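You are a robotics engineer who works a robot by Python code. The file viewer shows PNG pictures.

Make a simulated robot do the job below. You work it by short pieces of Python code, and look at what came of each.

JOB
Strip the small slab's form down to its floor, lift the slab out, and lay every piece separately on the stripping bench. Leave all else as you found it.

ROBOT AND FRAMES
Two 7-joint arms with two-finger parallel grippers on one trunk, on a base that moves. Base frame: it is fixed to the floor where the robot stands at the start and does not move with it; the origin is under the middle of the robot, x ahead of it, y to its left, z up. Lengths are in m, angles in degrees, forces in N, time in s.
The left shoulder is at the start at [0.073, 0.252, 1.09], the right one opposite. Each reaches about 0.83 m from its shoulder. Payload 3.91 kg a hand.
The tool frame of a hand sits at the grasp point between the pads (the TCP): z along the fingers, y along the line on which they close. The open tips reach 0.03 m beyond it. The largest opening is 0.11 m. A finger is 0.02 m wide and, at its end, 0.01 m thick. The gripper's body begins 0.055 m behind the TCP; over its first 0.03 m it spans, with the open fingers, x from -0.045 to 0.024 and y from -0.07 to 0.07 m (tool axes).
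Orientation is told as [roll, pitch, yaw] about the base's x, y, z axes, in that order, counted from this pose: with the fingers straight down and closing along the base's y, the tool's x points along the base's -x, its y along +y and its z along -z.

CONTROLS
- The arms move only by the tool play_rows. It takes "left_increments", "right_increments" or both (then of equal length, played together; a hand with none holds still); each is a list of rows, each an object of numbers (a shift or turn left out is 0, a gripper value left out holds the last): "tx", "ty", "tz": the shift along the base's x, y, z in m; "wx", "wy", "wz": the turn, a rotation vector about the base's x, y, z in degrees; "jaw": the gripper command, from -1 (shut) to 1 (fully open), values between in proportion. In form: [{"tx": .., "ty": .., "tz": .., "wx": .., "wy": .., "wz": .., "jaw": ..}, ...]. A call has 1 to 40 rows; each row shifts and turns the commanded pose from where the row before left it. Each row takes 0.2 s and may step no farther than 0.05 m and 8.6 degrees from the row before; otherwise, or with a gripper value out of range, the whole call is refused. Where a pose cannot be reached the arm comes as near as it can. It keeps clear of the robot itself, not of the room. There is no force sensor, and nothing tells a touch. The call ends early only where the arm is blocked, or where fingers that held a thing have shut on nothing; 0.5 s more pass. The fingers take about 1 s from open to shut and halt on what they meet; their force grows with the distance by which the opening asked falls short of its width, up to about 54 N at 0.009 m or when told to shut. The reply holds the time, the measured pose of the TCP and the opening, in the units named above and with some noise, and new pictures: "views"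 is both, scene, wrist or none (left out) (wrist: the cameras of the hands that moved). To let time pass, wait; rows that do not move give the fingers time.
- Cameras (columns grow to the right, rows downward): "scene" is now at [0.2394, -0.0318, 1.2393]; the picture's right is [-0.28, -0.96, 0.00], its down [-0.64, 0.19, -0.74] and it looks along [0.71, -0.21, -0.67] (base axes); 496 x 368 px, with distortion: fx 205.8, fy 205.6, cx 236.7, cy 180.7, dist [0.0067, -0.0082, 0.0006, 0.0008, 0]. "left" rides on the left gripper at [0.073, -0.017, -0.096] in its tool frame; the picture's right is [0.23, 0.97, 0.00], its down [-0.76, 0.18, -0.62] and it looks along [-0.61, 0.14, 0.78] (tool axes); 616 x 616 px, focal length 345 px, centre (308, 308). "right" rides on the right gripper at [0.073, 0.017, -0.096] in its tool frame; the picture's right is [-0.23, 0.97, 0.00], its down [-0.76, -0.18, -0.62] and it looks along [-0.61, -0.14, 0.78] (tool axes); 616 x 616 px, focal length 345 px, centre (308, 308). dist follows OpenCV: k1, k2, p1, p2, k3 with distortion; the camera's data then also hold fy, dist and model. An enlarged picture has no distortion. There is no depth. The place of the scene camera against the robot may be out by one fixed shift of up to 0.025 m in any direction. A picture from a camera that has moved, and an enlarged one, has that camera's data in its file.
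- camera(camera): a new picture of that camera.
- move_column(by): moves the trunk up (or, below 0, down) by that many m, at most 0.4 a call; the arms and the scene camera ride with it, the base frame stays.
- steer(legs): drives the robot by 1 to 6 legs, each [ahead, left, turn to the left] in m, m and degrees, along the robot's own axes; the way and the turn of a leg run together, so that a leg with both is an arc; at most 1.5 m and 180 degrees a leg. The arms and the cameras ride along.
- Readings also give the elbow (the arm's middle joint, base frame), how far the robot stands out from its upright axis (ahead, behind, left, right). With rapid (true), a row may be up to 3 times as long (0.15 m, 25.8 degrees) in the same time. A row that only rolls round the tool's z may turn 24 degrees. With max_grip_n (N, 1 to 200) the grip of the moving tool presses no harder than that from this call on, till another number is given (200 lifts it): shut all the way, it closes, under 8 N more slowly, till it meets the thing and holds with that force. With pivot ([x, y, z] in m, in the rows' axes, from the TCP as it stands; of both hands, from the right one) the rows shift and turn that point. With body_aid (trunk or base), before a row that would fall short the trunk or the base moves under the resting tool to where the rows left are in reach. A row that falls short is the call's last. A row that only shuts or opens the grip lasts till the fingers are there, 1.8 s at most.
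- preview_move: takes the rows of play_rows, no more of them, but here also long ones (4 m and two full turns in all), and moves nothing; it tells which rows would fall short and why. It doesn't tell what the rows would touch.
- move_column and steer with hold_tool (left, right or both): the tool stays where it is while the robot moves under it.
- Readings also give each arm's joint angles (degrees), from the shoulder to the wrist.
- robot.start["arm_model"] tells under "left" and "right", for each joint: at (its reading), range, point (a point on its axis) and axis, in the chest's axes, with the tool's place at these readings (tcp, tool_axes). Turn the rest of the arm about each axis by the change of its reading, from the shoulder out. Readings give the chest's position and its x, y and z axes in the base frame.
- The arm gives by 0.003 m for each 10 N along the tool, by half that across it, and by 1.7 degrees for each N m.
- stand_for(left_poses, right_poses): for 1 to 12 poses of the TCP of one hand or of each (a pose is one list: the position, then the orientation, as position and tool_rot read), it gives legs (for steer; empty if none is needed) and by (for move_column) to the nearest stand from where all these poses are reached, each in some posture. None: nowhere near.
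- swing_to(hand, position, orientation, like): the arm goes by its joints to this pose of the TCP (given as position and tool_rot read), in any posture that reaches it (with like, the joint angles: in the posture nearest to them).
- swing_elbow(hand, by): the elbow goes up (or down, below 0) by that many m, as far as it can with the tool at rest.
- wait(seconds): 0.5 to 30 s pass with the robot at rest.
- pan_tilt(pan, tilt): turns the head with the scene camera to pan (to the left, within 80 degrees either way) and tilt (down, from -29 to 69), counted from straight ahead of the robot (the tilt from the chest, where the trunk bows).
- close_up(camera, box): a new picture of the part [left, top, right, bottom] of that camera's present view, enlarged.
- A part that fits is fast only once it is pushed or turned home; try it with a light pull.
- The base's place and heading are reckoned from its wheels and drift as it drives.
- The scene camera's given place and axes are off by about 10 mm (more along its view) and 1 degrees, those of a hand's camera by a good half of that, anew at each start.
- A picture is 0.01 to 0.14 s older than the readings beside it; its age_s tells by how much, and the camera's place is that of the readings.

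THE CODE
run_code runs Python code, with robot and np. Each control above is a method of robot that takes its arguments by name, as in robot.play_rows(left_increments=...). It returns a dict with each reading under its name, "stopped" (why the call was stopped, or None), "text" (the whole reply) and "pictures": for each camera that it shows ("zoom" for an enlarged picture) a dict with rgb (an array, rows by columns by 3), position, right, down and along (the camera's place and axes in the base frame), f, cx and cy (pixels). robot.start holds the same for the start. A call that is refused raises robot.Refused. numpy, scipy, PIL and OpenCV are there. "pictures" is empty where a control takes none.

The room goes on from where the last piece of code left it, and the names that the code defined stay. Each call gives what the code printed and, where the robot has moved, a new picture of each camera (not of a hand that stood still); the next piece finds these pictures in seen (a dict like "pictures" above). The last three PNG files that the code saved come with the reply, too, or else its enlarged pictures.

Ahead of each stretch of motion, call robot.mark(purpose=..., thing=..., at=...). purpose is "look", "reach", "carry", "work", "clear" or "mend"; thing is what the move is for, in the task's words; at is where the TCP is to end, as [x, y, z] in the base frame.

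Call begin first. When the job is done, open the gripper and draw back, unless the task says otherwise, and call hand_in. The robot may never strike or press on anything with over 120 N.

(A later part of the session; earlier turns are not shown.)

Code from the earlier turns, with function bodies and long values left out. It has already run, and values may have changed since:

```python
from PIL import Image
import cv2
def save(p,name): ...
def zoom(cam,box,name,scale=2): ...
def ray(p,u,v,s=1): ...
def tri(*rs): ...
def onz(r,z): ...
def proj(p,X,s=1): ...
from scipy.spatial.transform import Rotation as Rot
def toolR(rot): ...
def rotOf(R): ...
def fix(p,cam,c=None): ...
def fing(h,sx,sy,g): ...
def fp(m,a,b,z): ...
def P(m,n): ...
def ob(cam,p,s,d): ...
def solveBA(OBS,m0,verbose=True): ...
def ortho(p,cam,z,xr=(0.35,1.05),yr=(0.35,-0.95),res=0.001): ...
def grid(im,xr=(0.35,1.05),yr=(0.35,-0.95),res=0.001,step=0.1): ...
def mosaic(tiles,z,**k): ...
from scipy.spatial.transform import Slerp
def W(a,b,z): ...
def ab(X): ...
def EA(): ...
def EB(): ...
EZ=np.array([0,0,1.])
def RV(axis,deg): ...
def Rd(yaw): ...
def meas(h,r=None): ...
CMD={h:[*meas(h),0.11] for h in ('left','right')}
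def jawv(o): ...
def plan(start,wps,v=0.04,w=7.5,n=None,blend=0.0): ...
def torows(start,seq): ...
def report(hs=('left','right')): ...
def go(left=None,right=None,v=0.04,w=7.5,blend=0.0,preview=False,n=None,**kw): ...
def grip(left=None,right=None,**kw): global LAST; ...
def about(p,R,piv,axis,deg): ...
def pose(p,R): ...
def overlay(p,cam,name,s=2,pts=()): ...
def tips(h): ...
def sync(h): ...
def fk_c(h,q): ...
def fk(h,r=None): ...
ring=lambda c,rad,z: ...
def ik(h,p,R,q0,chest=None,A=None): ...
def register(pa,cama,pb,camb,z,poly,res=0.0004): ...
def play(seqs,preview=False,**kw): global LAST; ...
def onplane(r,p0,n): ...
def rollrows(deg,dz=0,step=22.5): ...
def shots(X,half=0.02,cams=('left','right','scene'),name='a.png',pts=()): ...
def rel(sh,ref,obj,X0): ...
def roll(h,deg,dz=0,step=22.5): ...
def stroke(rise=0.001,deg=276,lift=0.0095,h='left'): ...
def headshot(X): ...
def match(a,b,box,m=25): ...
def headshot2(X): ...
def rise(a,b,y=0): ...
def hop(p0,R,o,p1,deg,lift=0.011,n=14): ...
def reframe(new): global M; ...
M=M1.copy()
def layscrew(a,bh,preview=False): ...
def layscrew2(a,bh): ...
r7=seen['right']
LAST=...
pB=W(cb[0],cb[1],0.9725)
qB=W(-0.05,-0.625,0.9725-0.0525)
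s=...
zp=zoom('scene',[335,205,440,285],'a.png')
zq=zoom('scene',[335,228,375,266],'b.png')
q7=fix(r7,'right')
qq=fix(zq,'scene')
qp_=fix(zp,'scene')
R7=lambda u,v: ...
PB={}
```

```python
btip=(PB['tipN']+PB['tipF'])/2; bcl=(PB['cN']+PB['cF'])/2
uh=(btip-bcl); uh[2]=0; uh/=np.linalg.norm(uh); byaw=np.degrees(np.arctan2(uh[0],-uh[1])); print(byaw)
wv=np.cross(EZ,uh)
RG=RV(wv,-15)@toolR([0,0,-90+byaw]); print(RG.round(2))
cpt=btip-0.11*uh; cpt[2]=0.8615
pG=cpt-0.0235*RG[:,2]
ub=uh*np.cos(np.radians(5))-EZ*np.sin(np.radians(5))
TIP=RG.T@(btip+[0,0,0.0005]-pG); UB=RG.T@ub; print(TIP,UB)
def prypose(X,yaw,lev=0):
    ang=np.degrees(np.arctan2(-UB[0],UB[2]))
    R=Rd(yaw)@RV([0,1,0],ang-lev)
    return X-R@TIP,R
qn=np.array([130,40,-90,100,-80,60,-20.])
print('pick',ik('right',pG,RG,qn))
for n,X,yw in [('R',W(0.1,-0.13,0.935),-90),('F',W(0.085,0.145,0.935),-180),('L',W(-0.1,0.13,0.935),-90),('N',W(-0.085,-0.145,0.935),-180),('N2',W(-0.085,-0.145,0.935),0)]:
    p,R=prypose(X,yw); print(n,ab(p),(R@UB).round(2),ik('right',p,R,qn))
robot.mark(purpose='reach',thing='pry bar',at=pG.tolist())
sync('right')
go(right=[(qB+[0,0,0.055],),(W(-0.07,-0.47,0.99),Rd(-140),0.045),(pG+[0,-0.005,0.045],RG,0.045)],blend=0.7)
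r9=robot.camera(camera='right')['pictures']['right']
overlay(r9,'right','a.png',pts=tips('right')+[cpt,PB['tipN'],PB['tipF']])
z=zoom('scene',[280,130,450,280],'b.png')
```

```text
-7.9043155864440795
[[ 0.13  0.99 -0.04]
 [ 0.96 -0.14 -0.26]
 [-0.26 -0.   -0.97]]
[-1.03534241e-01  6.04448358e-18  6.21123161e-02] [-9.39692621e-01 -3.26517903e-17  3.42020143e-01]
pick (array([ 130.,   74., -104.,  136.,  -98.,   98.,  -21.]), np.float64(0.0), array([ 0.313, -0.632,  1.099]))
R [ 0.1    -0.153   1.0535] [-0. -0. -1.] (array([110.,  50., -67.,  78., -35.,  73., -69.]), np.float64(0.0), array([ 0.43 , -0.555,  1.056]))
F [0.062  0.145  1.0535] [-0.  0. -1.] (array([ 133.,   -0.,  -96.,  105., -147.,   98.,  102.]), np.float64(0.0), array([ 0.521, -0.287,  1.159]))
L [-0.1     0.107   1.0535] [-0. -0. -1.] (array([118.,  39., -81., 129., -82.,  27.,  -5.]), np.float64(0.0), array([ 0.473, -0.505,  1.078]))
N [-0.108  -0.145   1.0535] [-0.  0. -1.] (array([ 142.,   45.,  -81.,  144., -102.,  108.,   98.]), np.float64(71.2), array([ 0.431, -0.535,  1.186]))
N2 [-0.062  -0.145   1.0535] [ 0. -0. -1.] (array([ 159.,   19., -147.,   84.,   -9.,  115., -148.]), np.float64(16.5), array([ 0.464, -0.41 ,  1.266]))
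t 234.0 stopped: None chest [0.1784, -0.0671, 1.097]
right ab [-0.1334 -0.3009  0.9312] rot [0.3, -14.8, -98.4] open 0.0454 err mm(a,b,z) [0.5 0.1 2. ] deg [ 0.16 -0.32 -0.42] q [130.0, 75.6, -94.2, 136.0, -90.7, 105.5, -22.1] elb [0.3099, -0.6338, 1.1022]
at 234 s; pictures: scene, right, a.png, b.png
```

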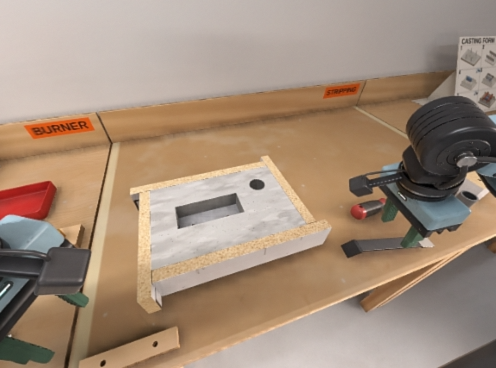

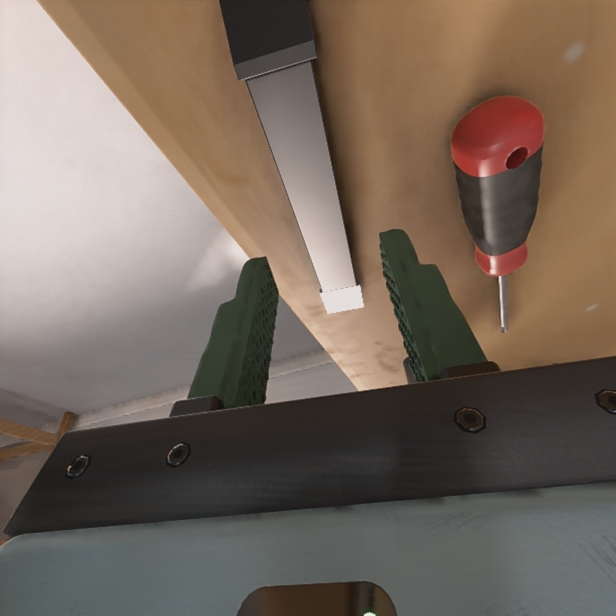

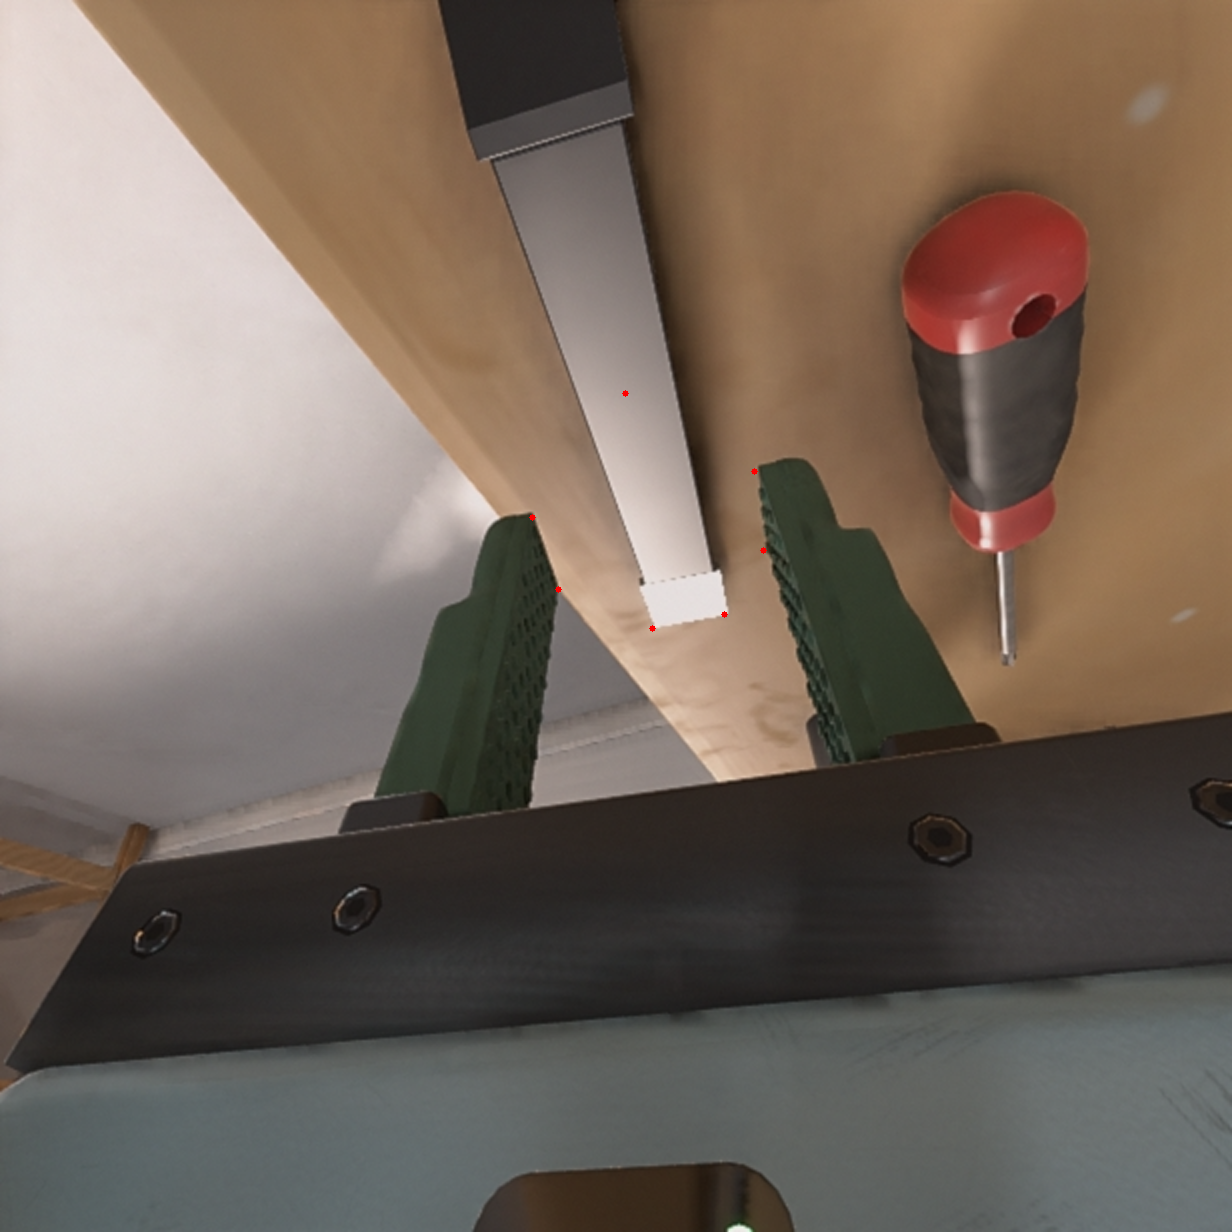

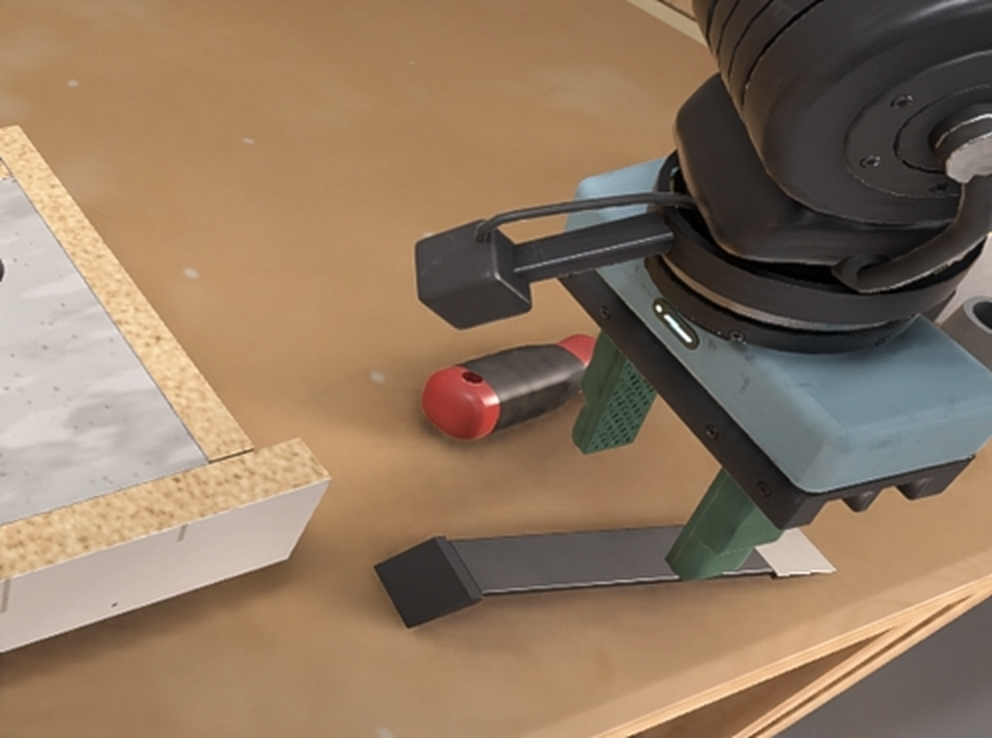

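```python
go(right=[(pG+[0,0,-0.001],RG)],v=0.025)
grip(right=0)
gBar=meas('right'); BARab=ab(gBar[0]); BARR=RV(EZ,-np.degrees(M[2]))@gBar[1]
JR=W(0.1005,-0.1298,0.9385)
p1,R1=prypose(JR+[0,0,0.008],-90)
robot.mark(purpose='carry',thing='pry bar',at=p1.tolist())
Rm=Slerp([0,1],Rot.from_matrix([RG,R1]))([0.65]).as_matrix()[0]
go(right=[(pG+[0,-0.005,0.05],),(W(0.02,-0.24,1.06),Rm),(p1+[0,0,0.008],R1),(p1,R1)],blend=0.6)
sh=shots(JR,half=0.028,cams=('right','scene'),pts=[JR])
```

```text
t 235.3 stopped: None chest [0.1784, -0.0671, 1.097]
right ab [-0.1318 -0.2935  0.8854] rot [0.2, -14.9, -98.3] open 0.0454 err mm(a,b,z) [1.8 2.4 2.2] deg [ 0.07 -0.21 -0.34] q [123.5, 74.5, -97.2, 136.2, -97.9, 100.3, -20.1] elb [0.3118, -0.6346, 1.0883]
t 235.8 stopped: None chest [0.1784, -0.067, 1.097]
right ab [-0.132  -0.2934  0.8852] rot [0.2, -14.9, -98.0] open 0.0234 err mm(a,b,z) [1.7 2.5 2. ] deg [ 0.07 -0.21 -0.04] q [123.5, 74.5, -97.2, 136.3, -98.1, 100.2, -20.4] elb [0.3118, -0.6346, 1.0883]
t 239.2 stopped: None chest [0.1785, -0.0666, 1.0985]
right ab [ 0.104  -0.1513  1.0664] rot [-1.0, 70.2, -88.5] open 0.0233 err mm(a,b,z) [3.5 1.4 1.4] deg [ 0.19  0.35 -0.18] q [114.2, 50.0, -71.9, 77.5, -32.4, 72.5, -69.6] elb [0.4299, -0.5563, 1.0722]
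at 239 s; pictures: scene, right, a.png
```

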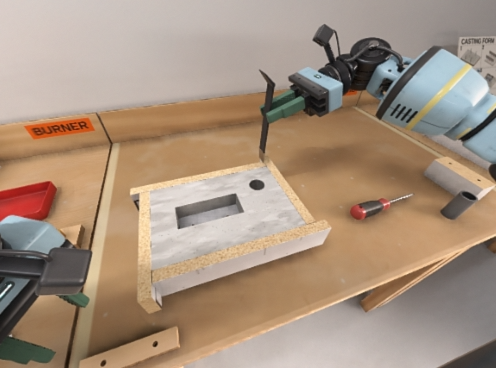

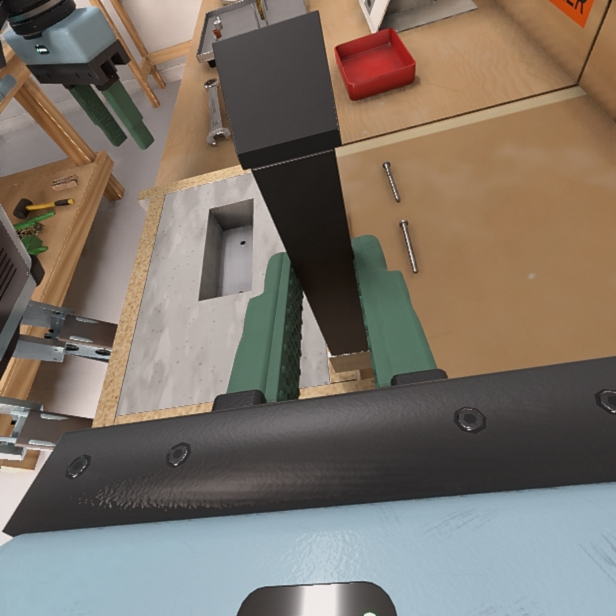

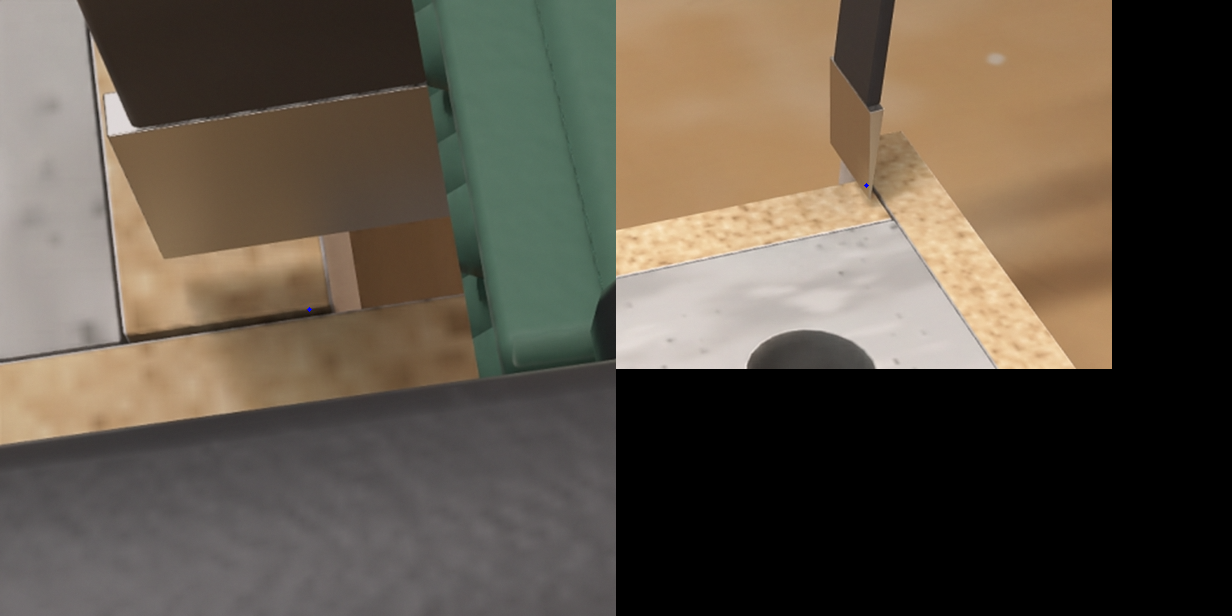

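```python
def shots2(X,half=0.022,cams=('right','scene'),name='a.png',pts=()):
    out={};ims=[]
    for c in cams:
        p=fix(robot.camera(camera=c)['pictures'][c],c); u,v=proj(p,X); d=np.linalg.norm(X-p['position']); h=max(half*p['f']/d,16)
        Hh,Ww=p['rgb'].shape[:2]
        box=[max(0,u-h),max(0,v-h),min(Ww,u+h),min(Hh,v+h)]
        try: z=robot.close_up(camera=c,box=[int(round(x)) for x in box])['pictures']['zoom']
        except Exception as e: print(c,e); continue
        q=fix(z,c); u,v=proj(q,X); s=350/(half*q['f']/d)
        T=np.array([[s,0,350-s*u],[0,s,350-s*v]]); im=cv2.warpAffine(z['rgb'],T,(700,700),flags=cv2.INTER_CUBIC)
        q=dict(q); q['f']=q['f']*s; q['cx']=s*q['cx']+T[0,2]+700*len(ims); q['cy']=s*q['cy']+T[1,2]; q['rgb']=im; out[c]=q; ims.append(im)
    im=np.hstack(ims)
    for q in out.values():
        for Y in pts: cv2.circle(im,tuple(int(round(x)) for x in proj(q,Y)),2,(0,0,255),-1)
    Image.fromarray(im).save(name); return out
CR=W(0.085,-0.1298,0.9385)
sh=shots2(CR+0.01*EA()+[0,0,0.006])
```

```text
at 239 s; pictures: a.png
```

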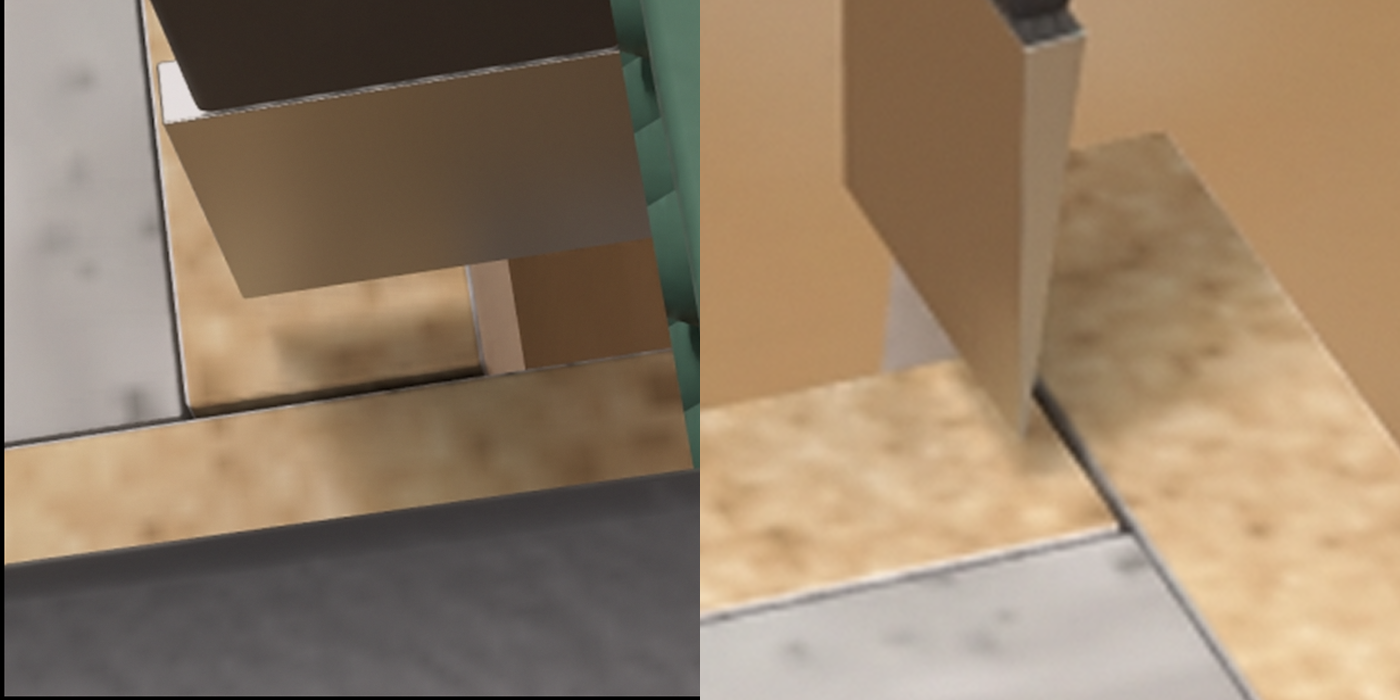

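```python
ref={'right':(190,413),'scene':(1128,527)}
def dab(X,X0): return ((ab(X)-ab(X0))*1000).round(1)
Xt,e,_=rel(sh,ref,{'right':(244,296),'scene':(1023,441)},CR); print(dab(Xt,CR),e)
X1,e,_=rel(sh,ref,{'right':(164,124),'scene':(1084,36)},CR); print(dab(X1,CR),e)
X2,e,_=rel(sh,ref,{'right':(158,63),'scene':(1028,52)},CR); print(dab(X2,CR),e)
q=sh['right']
print(ab(onz(ray(q,190,413),0.9385)),ab(onz(ray(q,483,371),0.9385)),ab(onz(ray(q,244,297),0.9465)),ab(onz(ray(q,650,237),0.9465)))
```

```text
[4.8 5.4 4.4] [0.0, 0.0]
[ 5.   4.4 34.4] [0.0001, 0.0001]
[ 4.9  8.1 34.2] [0.0001, 0.0001]
[ 0.084  -0.1301  0.9385] [ 0.1025 -0.1303  0.9385] [ 0.0891 -0.1261  0.9465] [ 0.1142 -0.1264  0.9465]
at 239 s; pictures: none, as the robot has not moved
```

```python
def nudge(h,da,db,dz,n=2,**k): return go(**{h:[(CMD[h][0]+(da*EA()+db*EB()+dz*EZ)/1000,)]},n=n,**k)
p,R=meas('right'); TIP=R.T@(Xt+0.01375*EA()-0.001*EA()-p); TIP[1]=0; print(TIP)
robot.mark(purpose='work',thing='right side board of the form',at=(p-[0,0,0.01]).tolist())
nudge('right',-3.0,-5.4,-2.5)
sh=shots2(CR+0.008*EA()+[0,0,0.003],half=0.018)
```

```text
[-0.10707214  0.          0.06720828]
t 239.9 stopped: None chest [0.1786, -0.0665, 1.0981]
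right ab [ 0.0982 -0.1569  1.0644] rot [-1.0, 70.1, -88.4] open 0.0233 err mm(a,b,z) [0.7 1.3 1.9] deg [ 0.09  0.34 -0.08] q [114.9, 51.3, -73.7, 78.3, -31.1, 72.2, -70.7] elb [0.428, -0.5637, 1.0738]
at 240 s; pictures: scene, right, a.png
```

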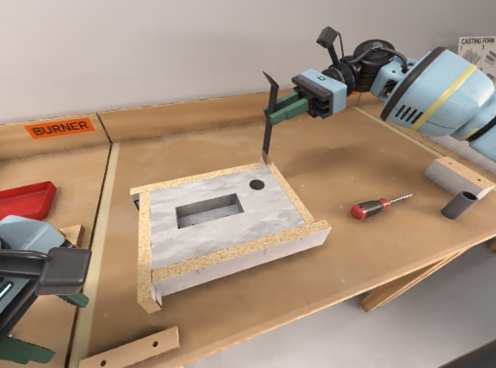

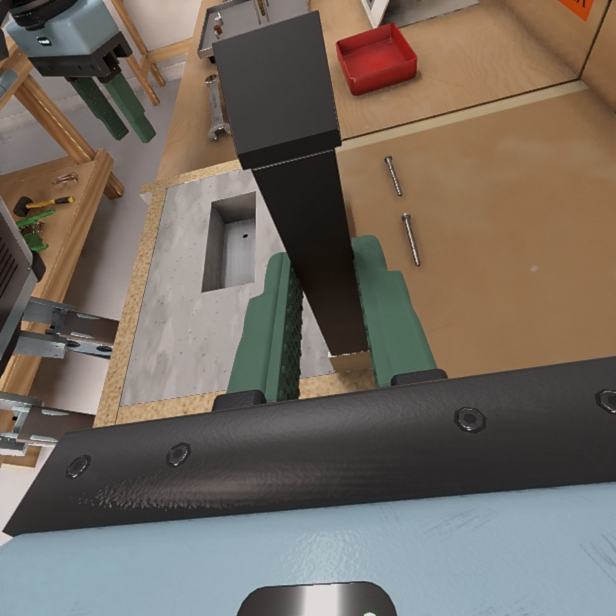

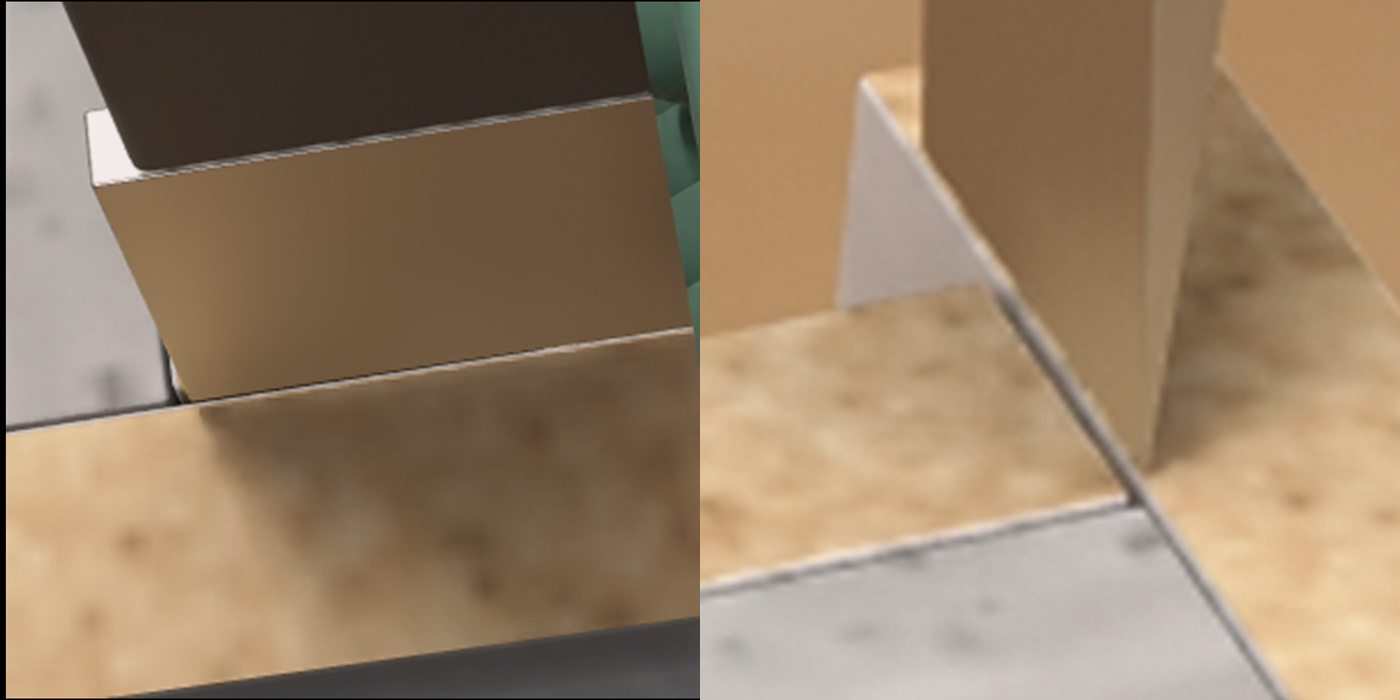

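```python
Xt,e,_=rel(sh,{'right':(178,397),'scene':(1139,498)},{'right':(192,399),'scene':(1149,466)},CR); d=dab(Xt,CR); print(d,e)
p0=CMD['right'][0]+((1.5-d[0])*EA()+(0.1-d[1])*EB())/1000
play({'right':[[p0,CMD['right'][1],0],[p0-[0,0,d[2]/1000],CMD['right'][1],0],[p0-[0,0,d[2]/1000+0.002],CMD['right'][1],0],[p0-[0,0,d[2]/1000+0.003],CMD['right'][1],0]]})
sh=shots2(CR+0.008*EA()+[0,0,0.003],half=0.018)
```

```text
[ 0.8 -0.8  1.3] [0.0, 0.0]
t 240.8 stopped: None chest [0.1782, -0.0665, 1.0982]
right ab [ 0.0989 -0.1542  1.063 ] rot [-0.5, 70.3, -88.2] open 0.0233 err mm(a,b,z) [0.7 3.  4.8] deg [ 0.29  0.18 -0.35] q [114.7, 51.2, -73.6, 78.2, -31.1, 72.1, -70.9] elb [0.4306, -0.5612, 1.0718]
at 241 s; pictures: scene, a.png
```

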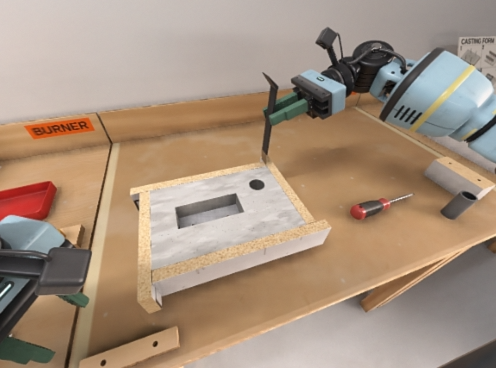

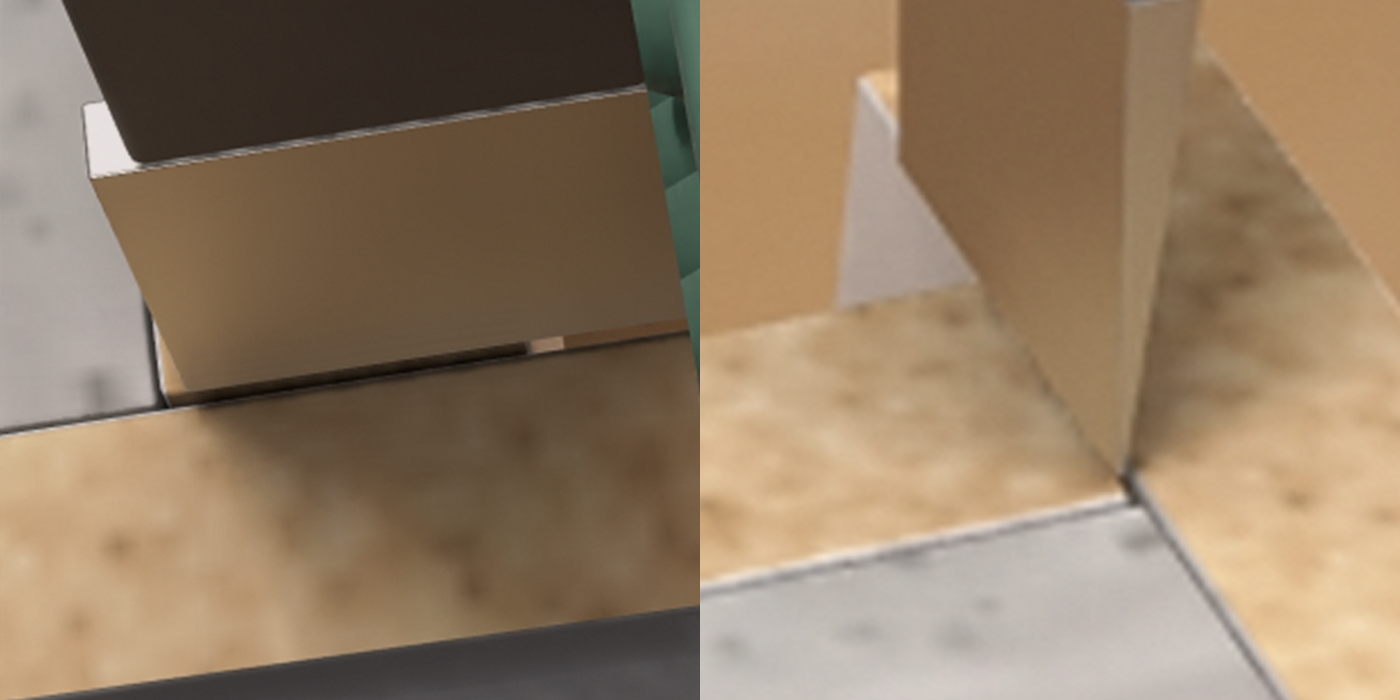

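```python
def steps(h,lst,**k):
    p,R,o=CMD[h]; return play({h:[[p+(a*EA()+b*EB()+z*EZ)/1000,R,o] for a,b,z in lst]},**k)
steps('right',[(0,-0.1,2.3),(0,-0.5,2.3),(0,-0.9,2.2),(0,-1.2,2.0),(0,-1.0,0.5)])
sh=shots2(CR+0.008*EA()+[0,0,0.003],half=0.018)
```

```text
t 241.9 stopped: None chest [0.1783, -0.0664, 1.0981]
right ab [ 0.0988 -0.1546  1.0628] rot [-0.4, 70.5, -88.1] open 0.0233 err mm(a,b,z) [0.6 3.6 4.1] deg [ 0.49  0.15 -0.34] q [114.5, 51.3, -73.4, 78.3, -31.0, 72.0, -71.0] elb [0.427, -0.5605, 1.0702]
at 242 s; pictures: scene, a.png
```

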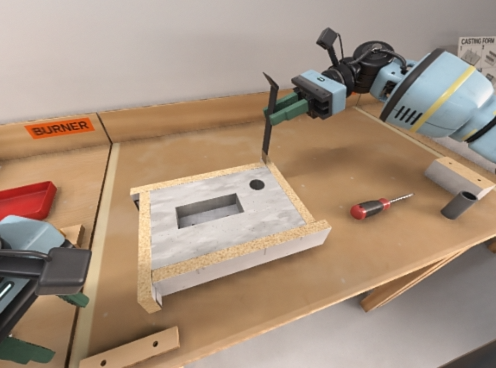

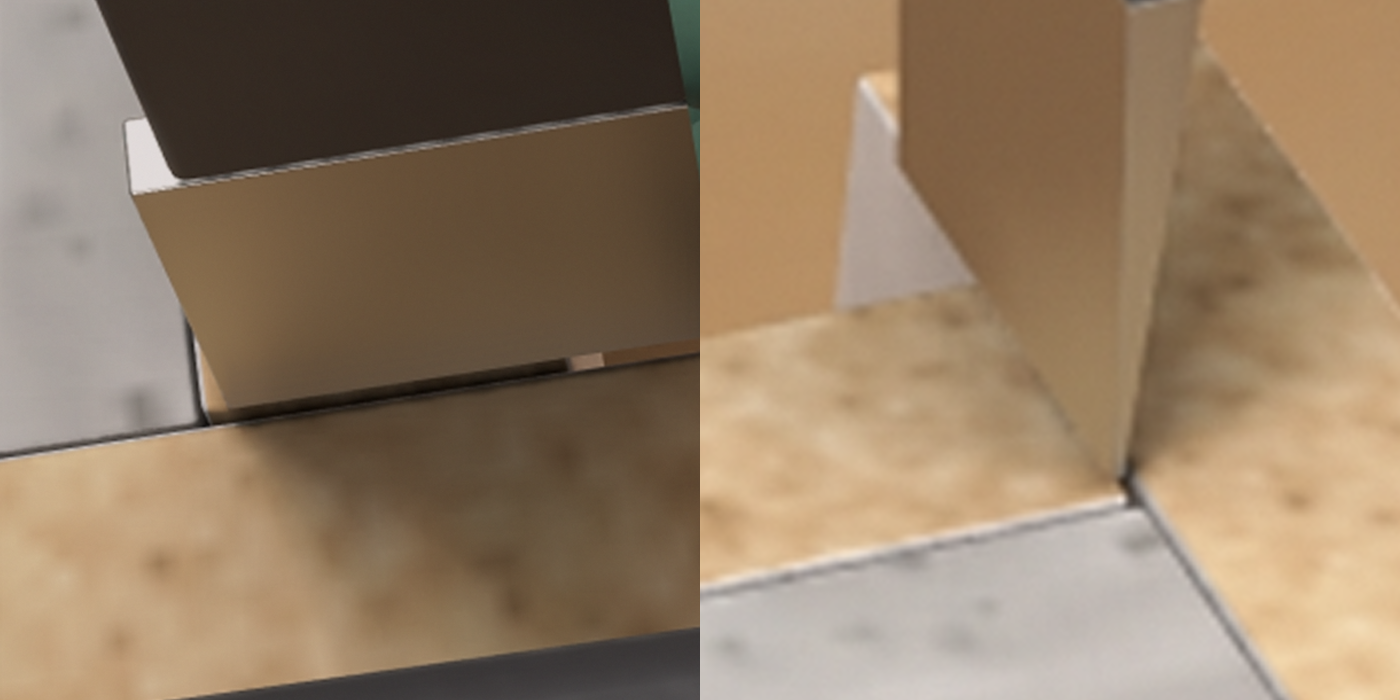

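```python
steps('right',[(0,-0.2,1.2),(0,-0.6,1.5),(0,-1.0,1.5),(0,-1.4,1.5)])
sh=shots2(CR+0.008*EA()+[0,0,0.003],half=0.018)
```

```text
t 243.1 stopped: None chest [0.1788, -0.0663, 1.098]
right ab [ 0.0986 -0.1578  1.0629] rot [-0.8, 70.5, -88.3] open 0.0233 err mm(a,b,z) [0.4 1.9 2.7] deg [ 0.49  0.29 -0.17] q [114.4, 51.3, -73.3, 78.3, -31.0, 72.2, -71.0] elb [0.427, -0.5605, 1.0702]
at 243 s; pictures: scene, a.png
```

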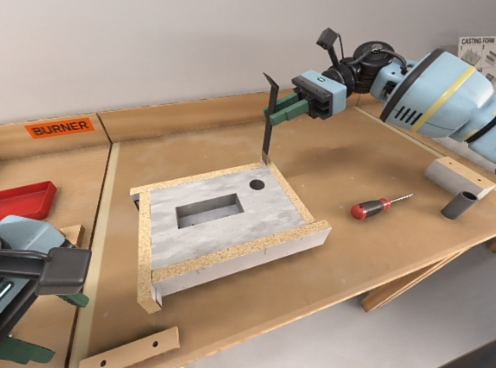

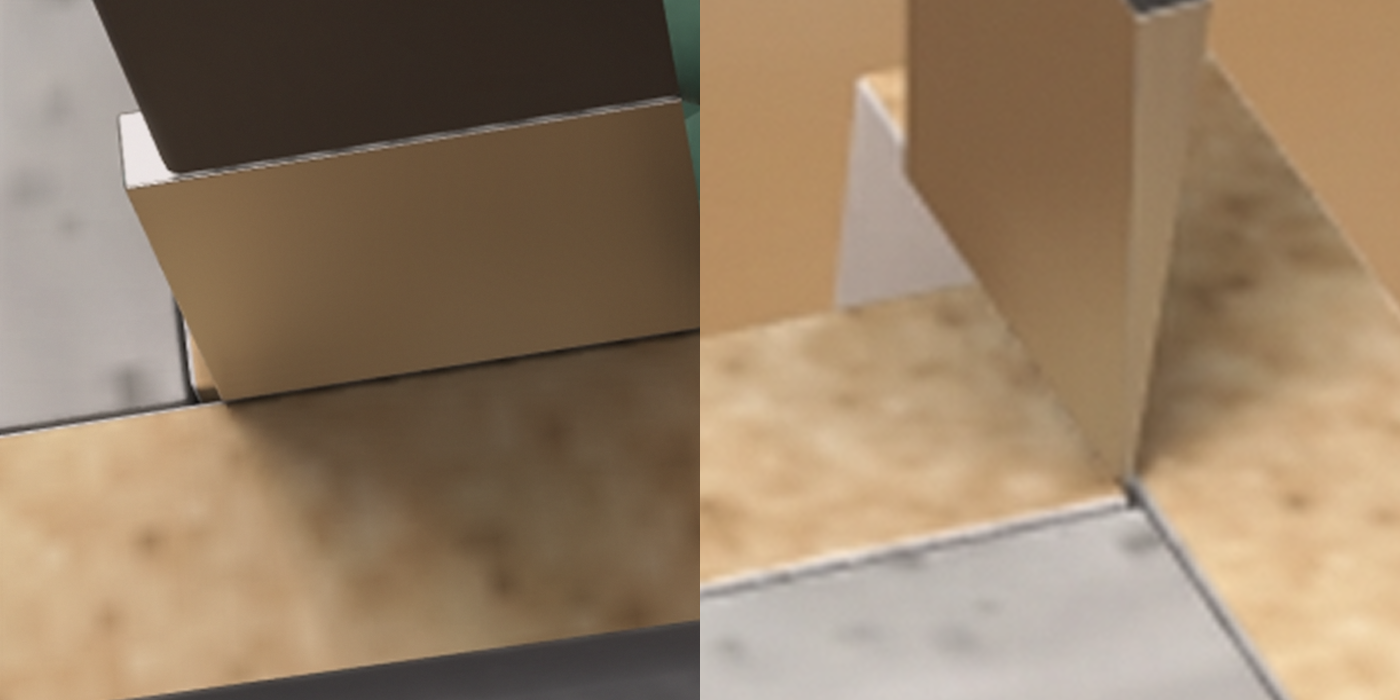

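```python
steps('right',[(0,0,-1.5),(0,0,-4),(0,0,-7),(0,0,-9.5)])
sh=shots2(CR+0.008*EA()+[0,0,0.003],half=0.022)
```

```text
t 244.2 stopped: None chest [0.1785, -0.0684, 1.0982]
right ab [ 0.0989 -0.1584  1.0586] rot [-1.0, 70.9, -88.4] open 0.0233 err mm(a,b,z) [0.7 1.2 7.9] deg [ 0.89  0.37 -0.08] q [113.6, 51.2, -73.0, 77.8, -30.6, 72.3, -71.8] elb [0.4264, -0.56, 1.0697]
at 244 s; pictures: scene, right, a.png
```

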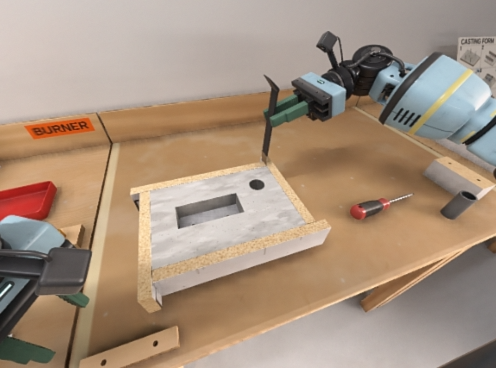

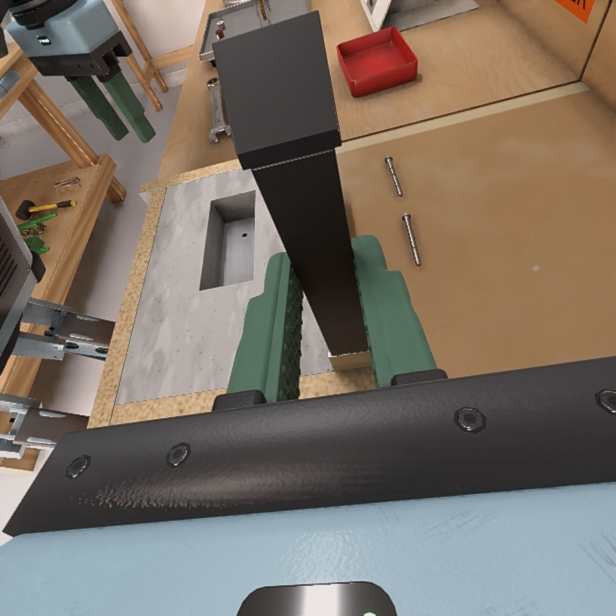

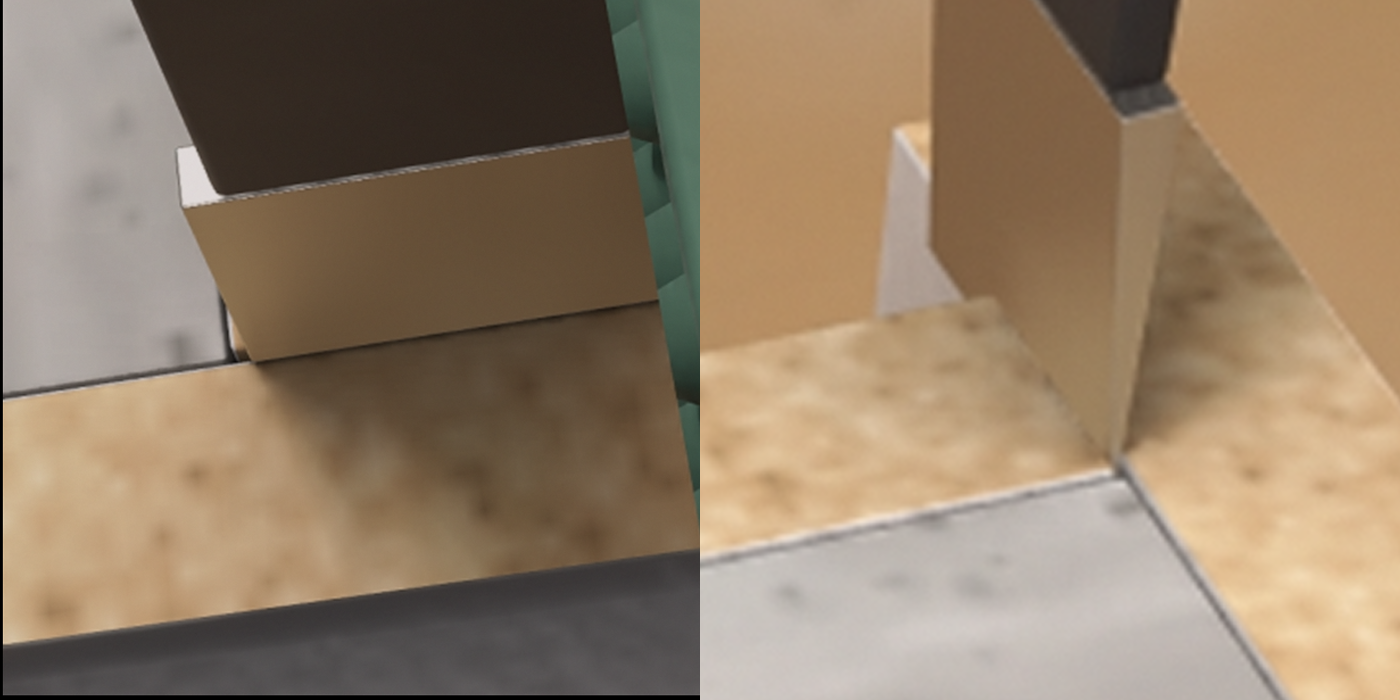

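```python
def lever(J,axis,deg,dz=0,n=6,h='right'):
    p,R,o=CMD[h]; piv=J+(p-meas(h)[0]); seq=[]
    for i in range(n):
        t=(i+1)/n; pp,RR=about(p,R,piv,axis,deg*t); seq.append([pp+(RR@UB)*dz*t,RR,o])
    return play({h:seq})
robot.mark(purpose='work',thing='right side board of the form',at=about(*meas('right'),JR,EA(),14)[0].tolist())
lever(JR,EA(),14)
sh=shots2(CR+0.008*EA()+[0,0,0.003],half=0.025)
z=zoom('scene',[240,135,360,255],'b.png')
```

```text
t 245.9 stopped: None chest [0.1798, -0.0666, 1.098]
right ab [ 0.1    -0.1872  1.0426] rot [-3.9, 84.0, -91.7] open 0.0233 err mm(a,b,z) [1.8 0.7 2.4] deg [-0.    0.41 -0.44] q [104.0, 52.6, -67.2, 74.1, -20.2, 74.2, -81.4] elb [0.4135, -0.5664, 1.033]
at 246 s; pictures: scene, right, a.png, b.png
```

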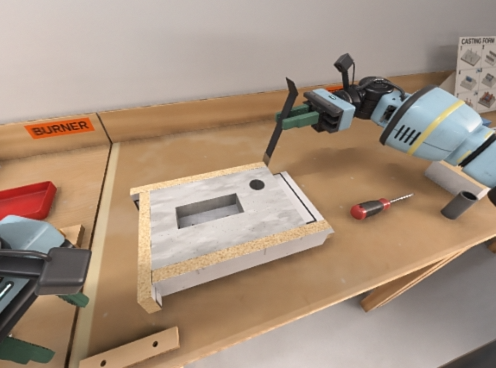

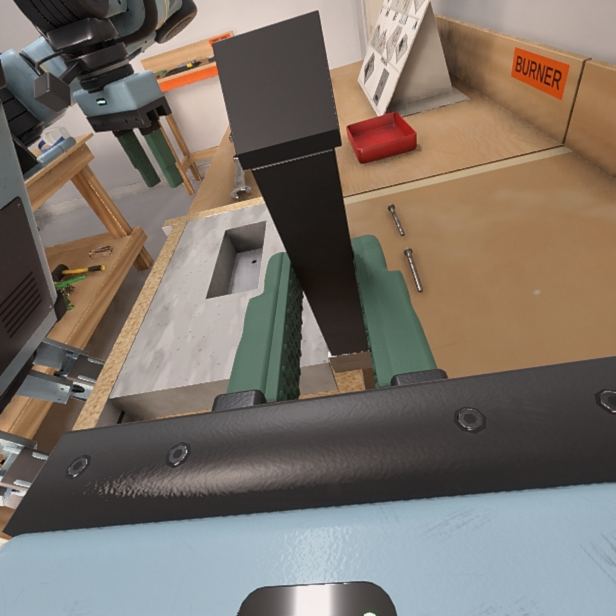

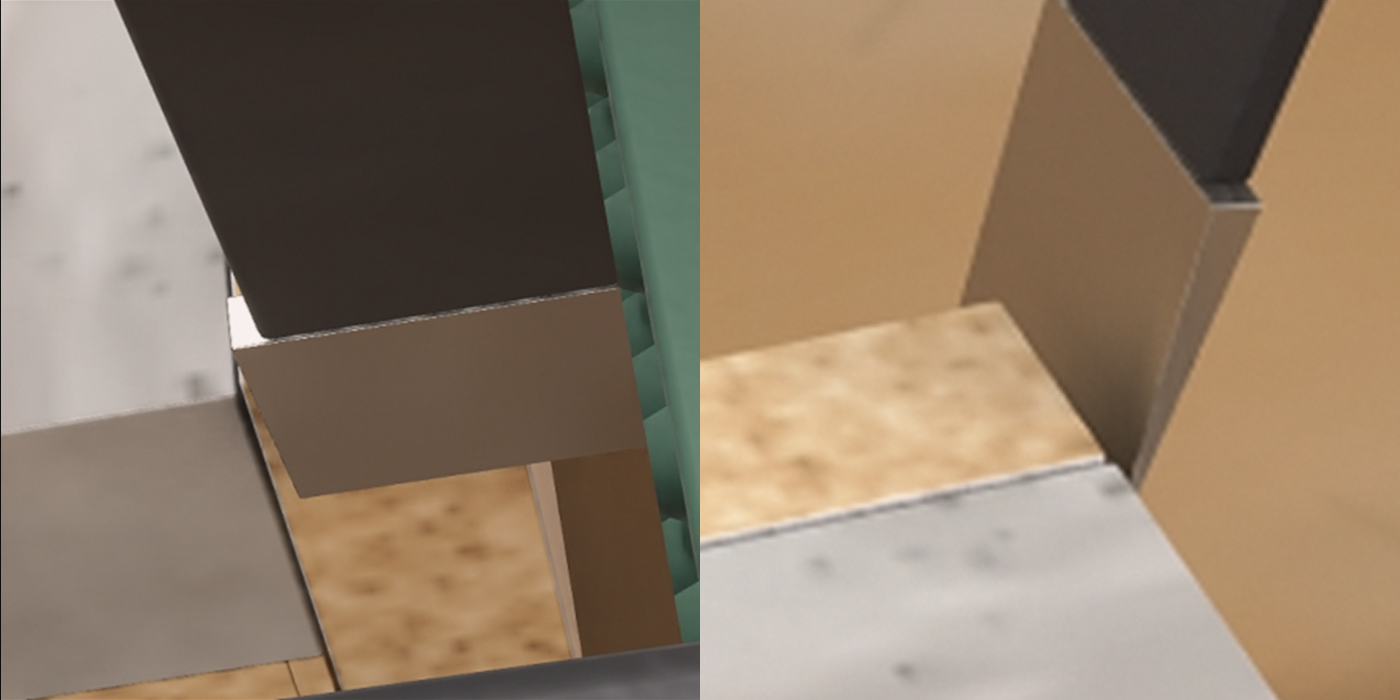

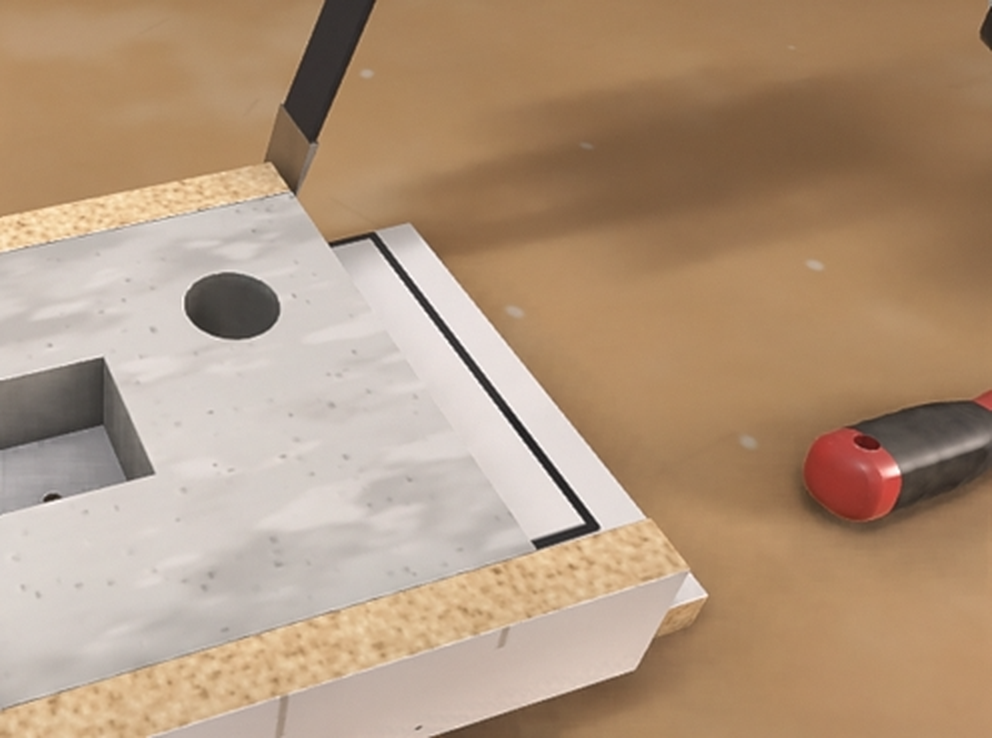

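```python
ang=np.radians(71.6); UB=np.array([-np.sin(ang),0,np.cos(ang)])
sync('right'); sync('left')
JF=W(0.084,0.1465,0.9385); CF=W(0.0843,0.1302,0.9385)
p1,R1=prypose(JF+[0,0,0.004],-180)
robot.mark(purpose='carry',thing='pry bar',at=p1.tolist())
pm,Rm=prypose(W(0.09,0.0,0.965),-130)
pa,Ra=prypose(JR+[0,-0.002,0.02],-92,-8)
s=plan(CMD['right'],[(pa,Ra),(pm,Rm),(p1+[0,0,0.012],R1),(p1,R1)],blend=0.5)
sl=plan(CMD['left'],[(W(-0.02,0.335,1.02),Rd(-40))]); print(len(s),len(sl),rotOf(Ra))
sl+= [sl[-1]]*(len(s)-len(sl))
play({'right':s,'left':sl})
sh=shots2(CF+0.008*EB()+[0,0,0.003],half=0.022,cams=('right','left'))
```

```text
16 16 [-6.36110936e-15  7.96000000e+01 -8.93812883e+01]
t 250.3 stopped: None chest [0.1797, -0.0665, 1.098]
right ab [0.0529 0.1457 1.0656] rot [0.0, 71.9, -177.1] open 0.0233 err mm(a,b,z) [-1.1 -0.8  0.3] deg [ 0.01 -0.3   0.28] q [135.9, -0.8, -96.1, 106.6, -146.5, 98.6, 103.8] elb [0.5158, -0.2835, 1.1725]
left ab [-0.0203  0.3344  1.0201] rot [0.0, -0.4, -37.3] open 0.0419 err mm(a,b,z) [-0.3 -0.6  0.1] deg [-0.24 -0.32  0.08] q [127.0, 58.0, -75.3, 116.9, -77.7, 106.0, -156.4] elb [0.3966, 0.4532, 1.1196]
at 250 s; pictures: scene, right, left, a.png
```

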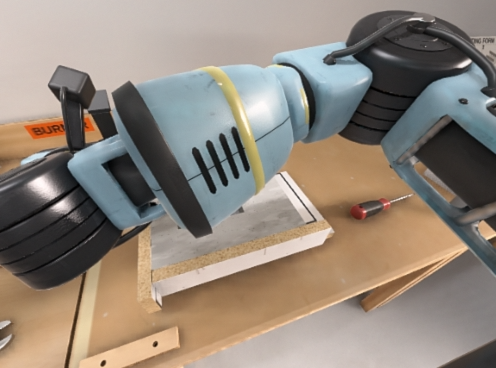

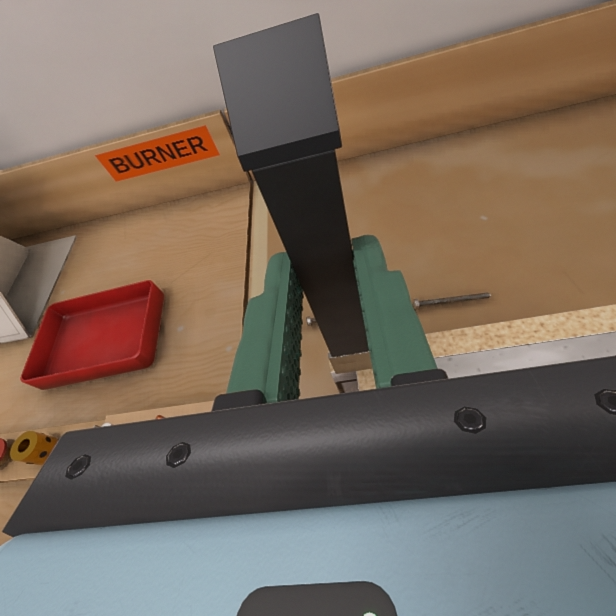

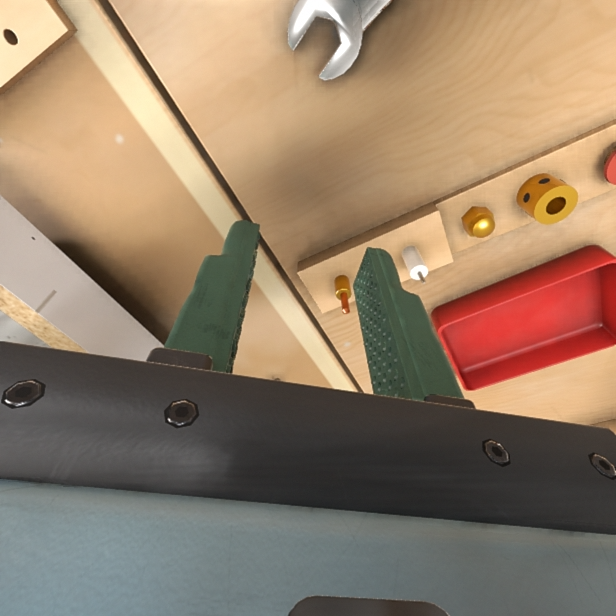

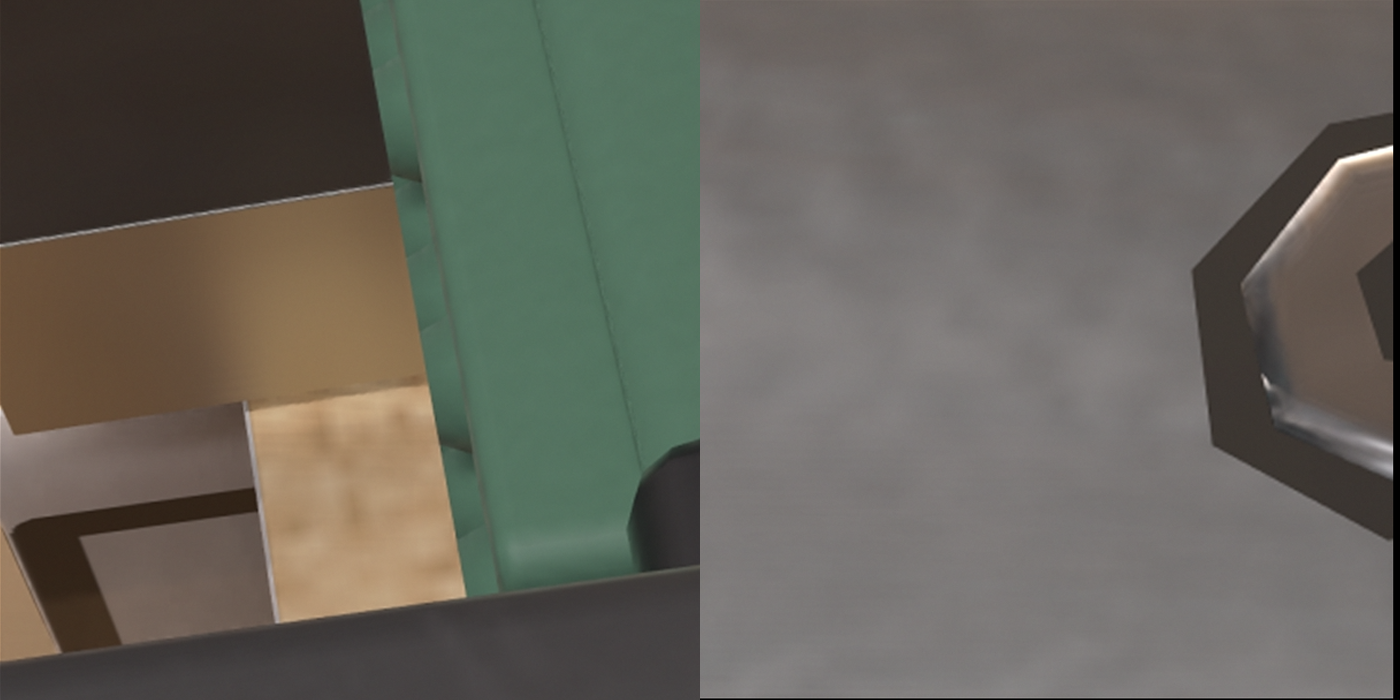

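```python
zF=zoom('right',[320,290,520,410],'a.png',2)
p,R=meas('right'); print(ab(p+R@TIP))
```

```text
[0.0835 0.1459 0.9429]
at 250 s; pictures: a.png
```

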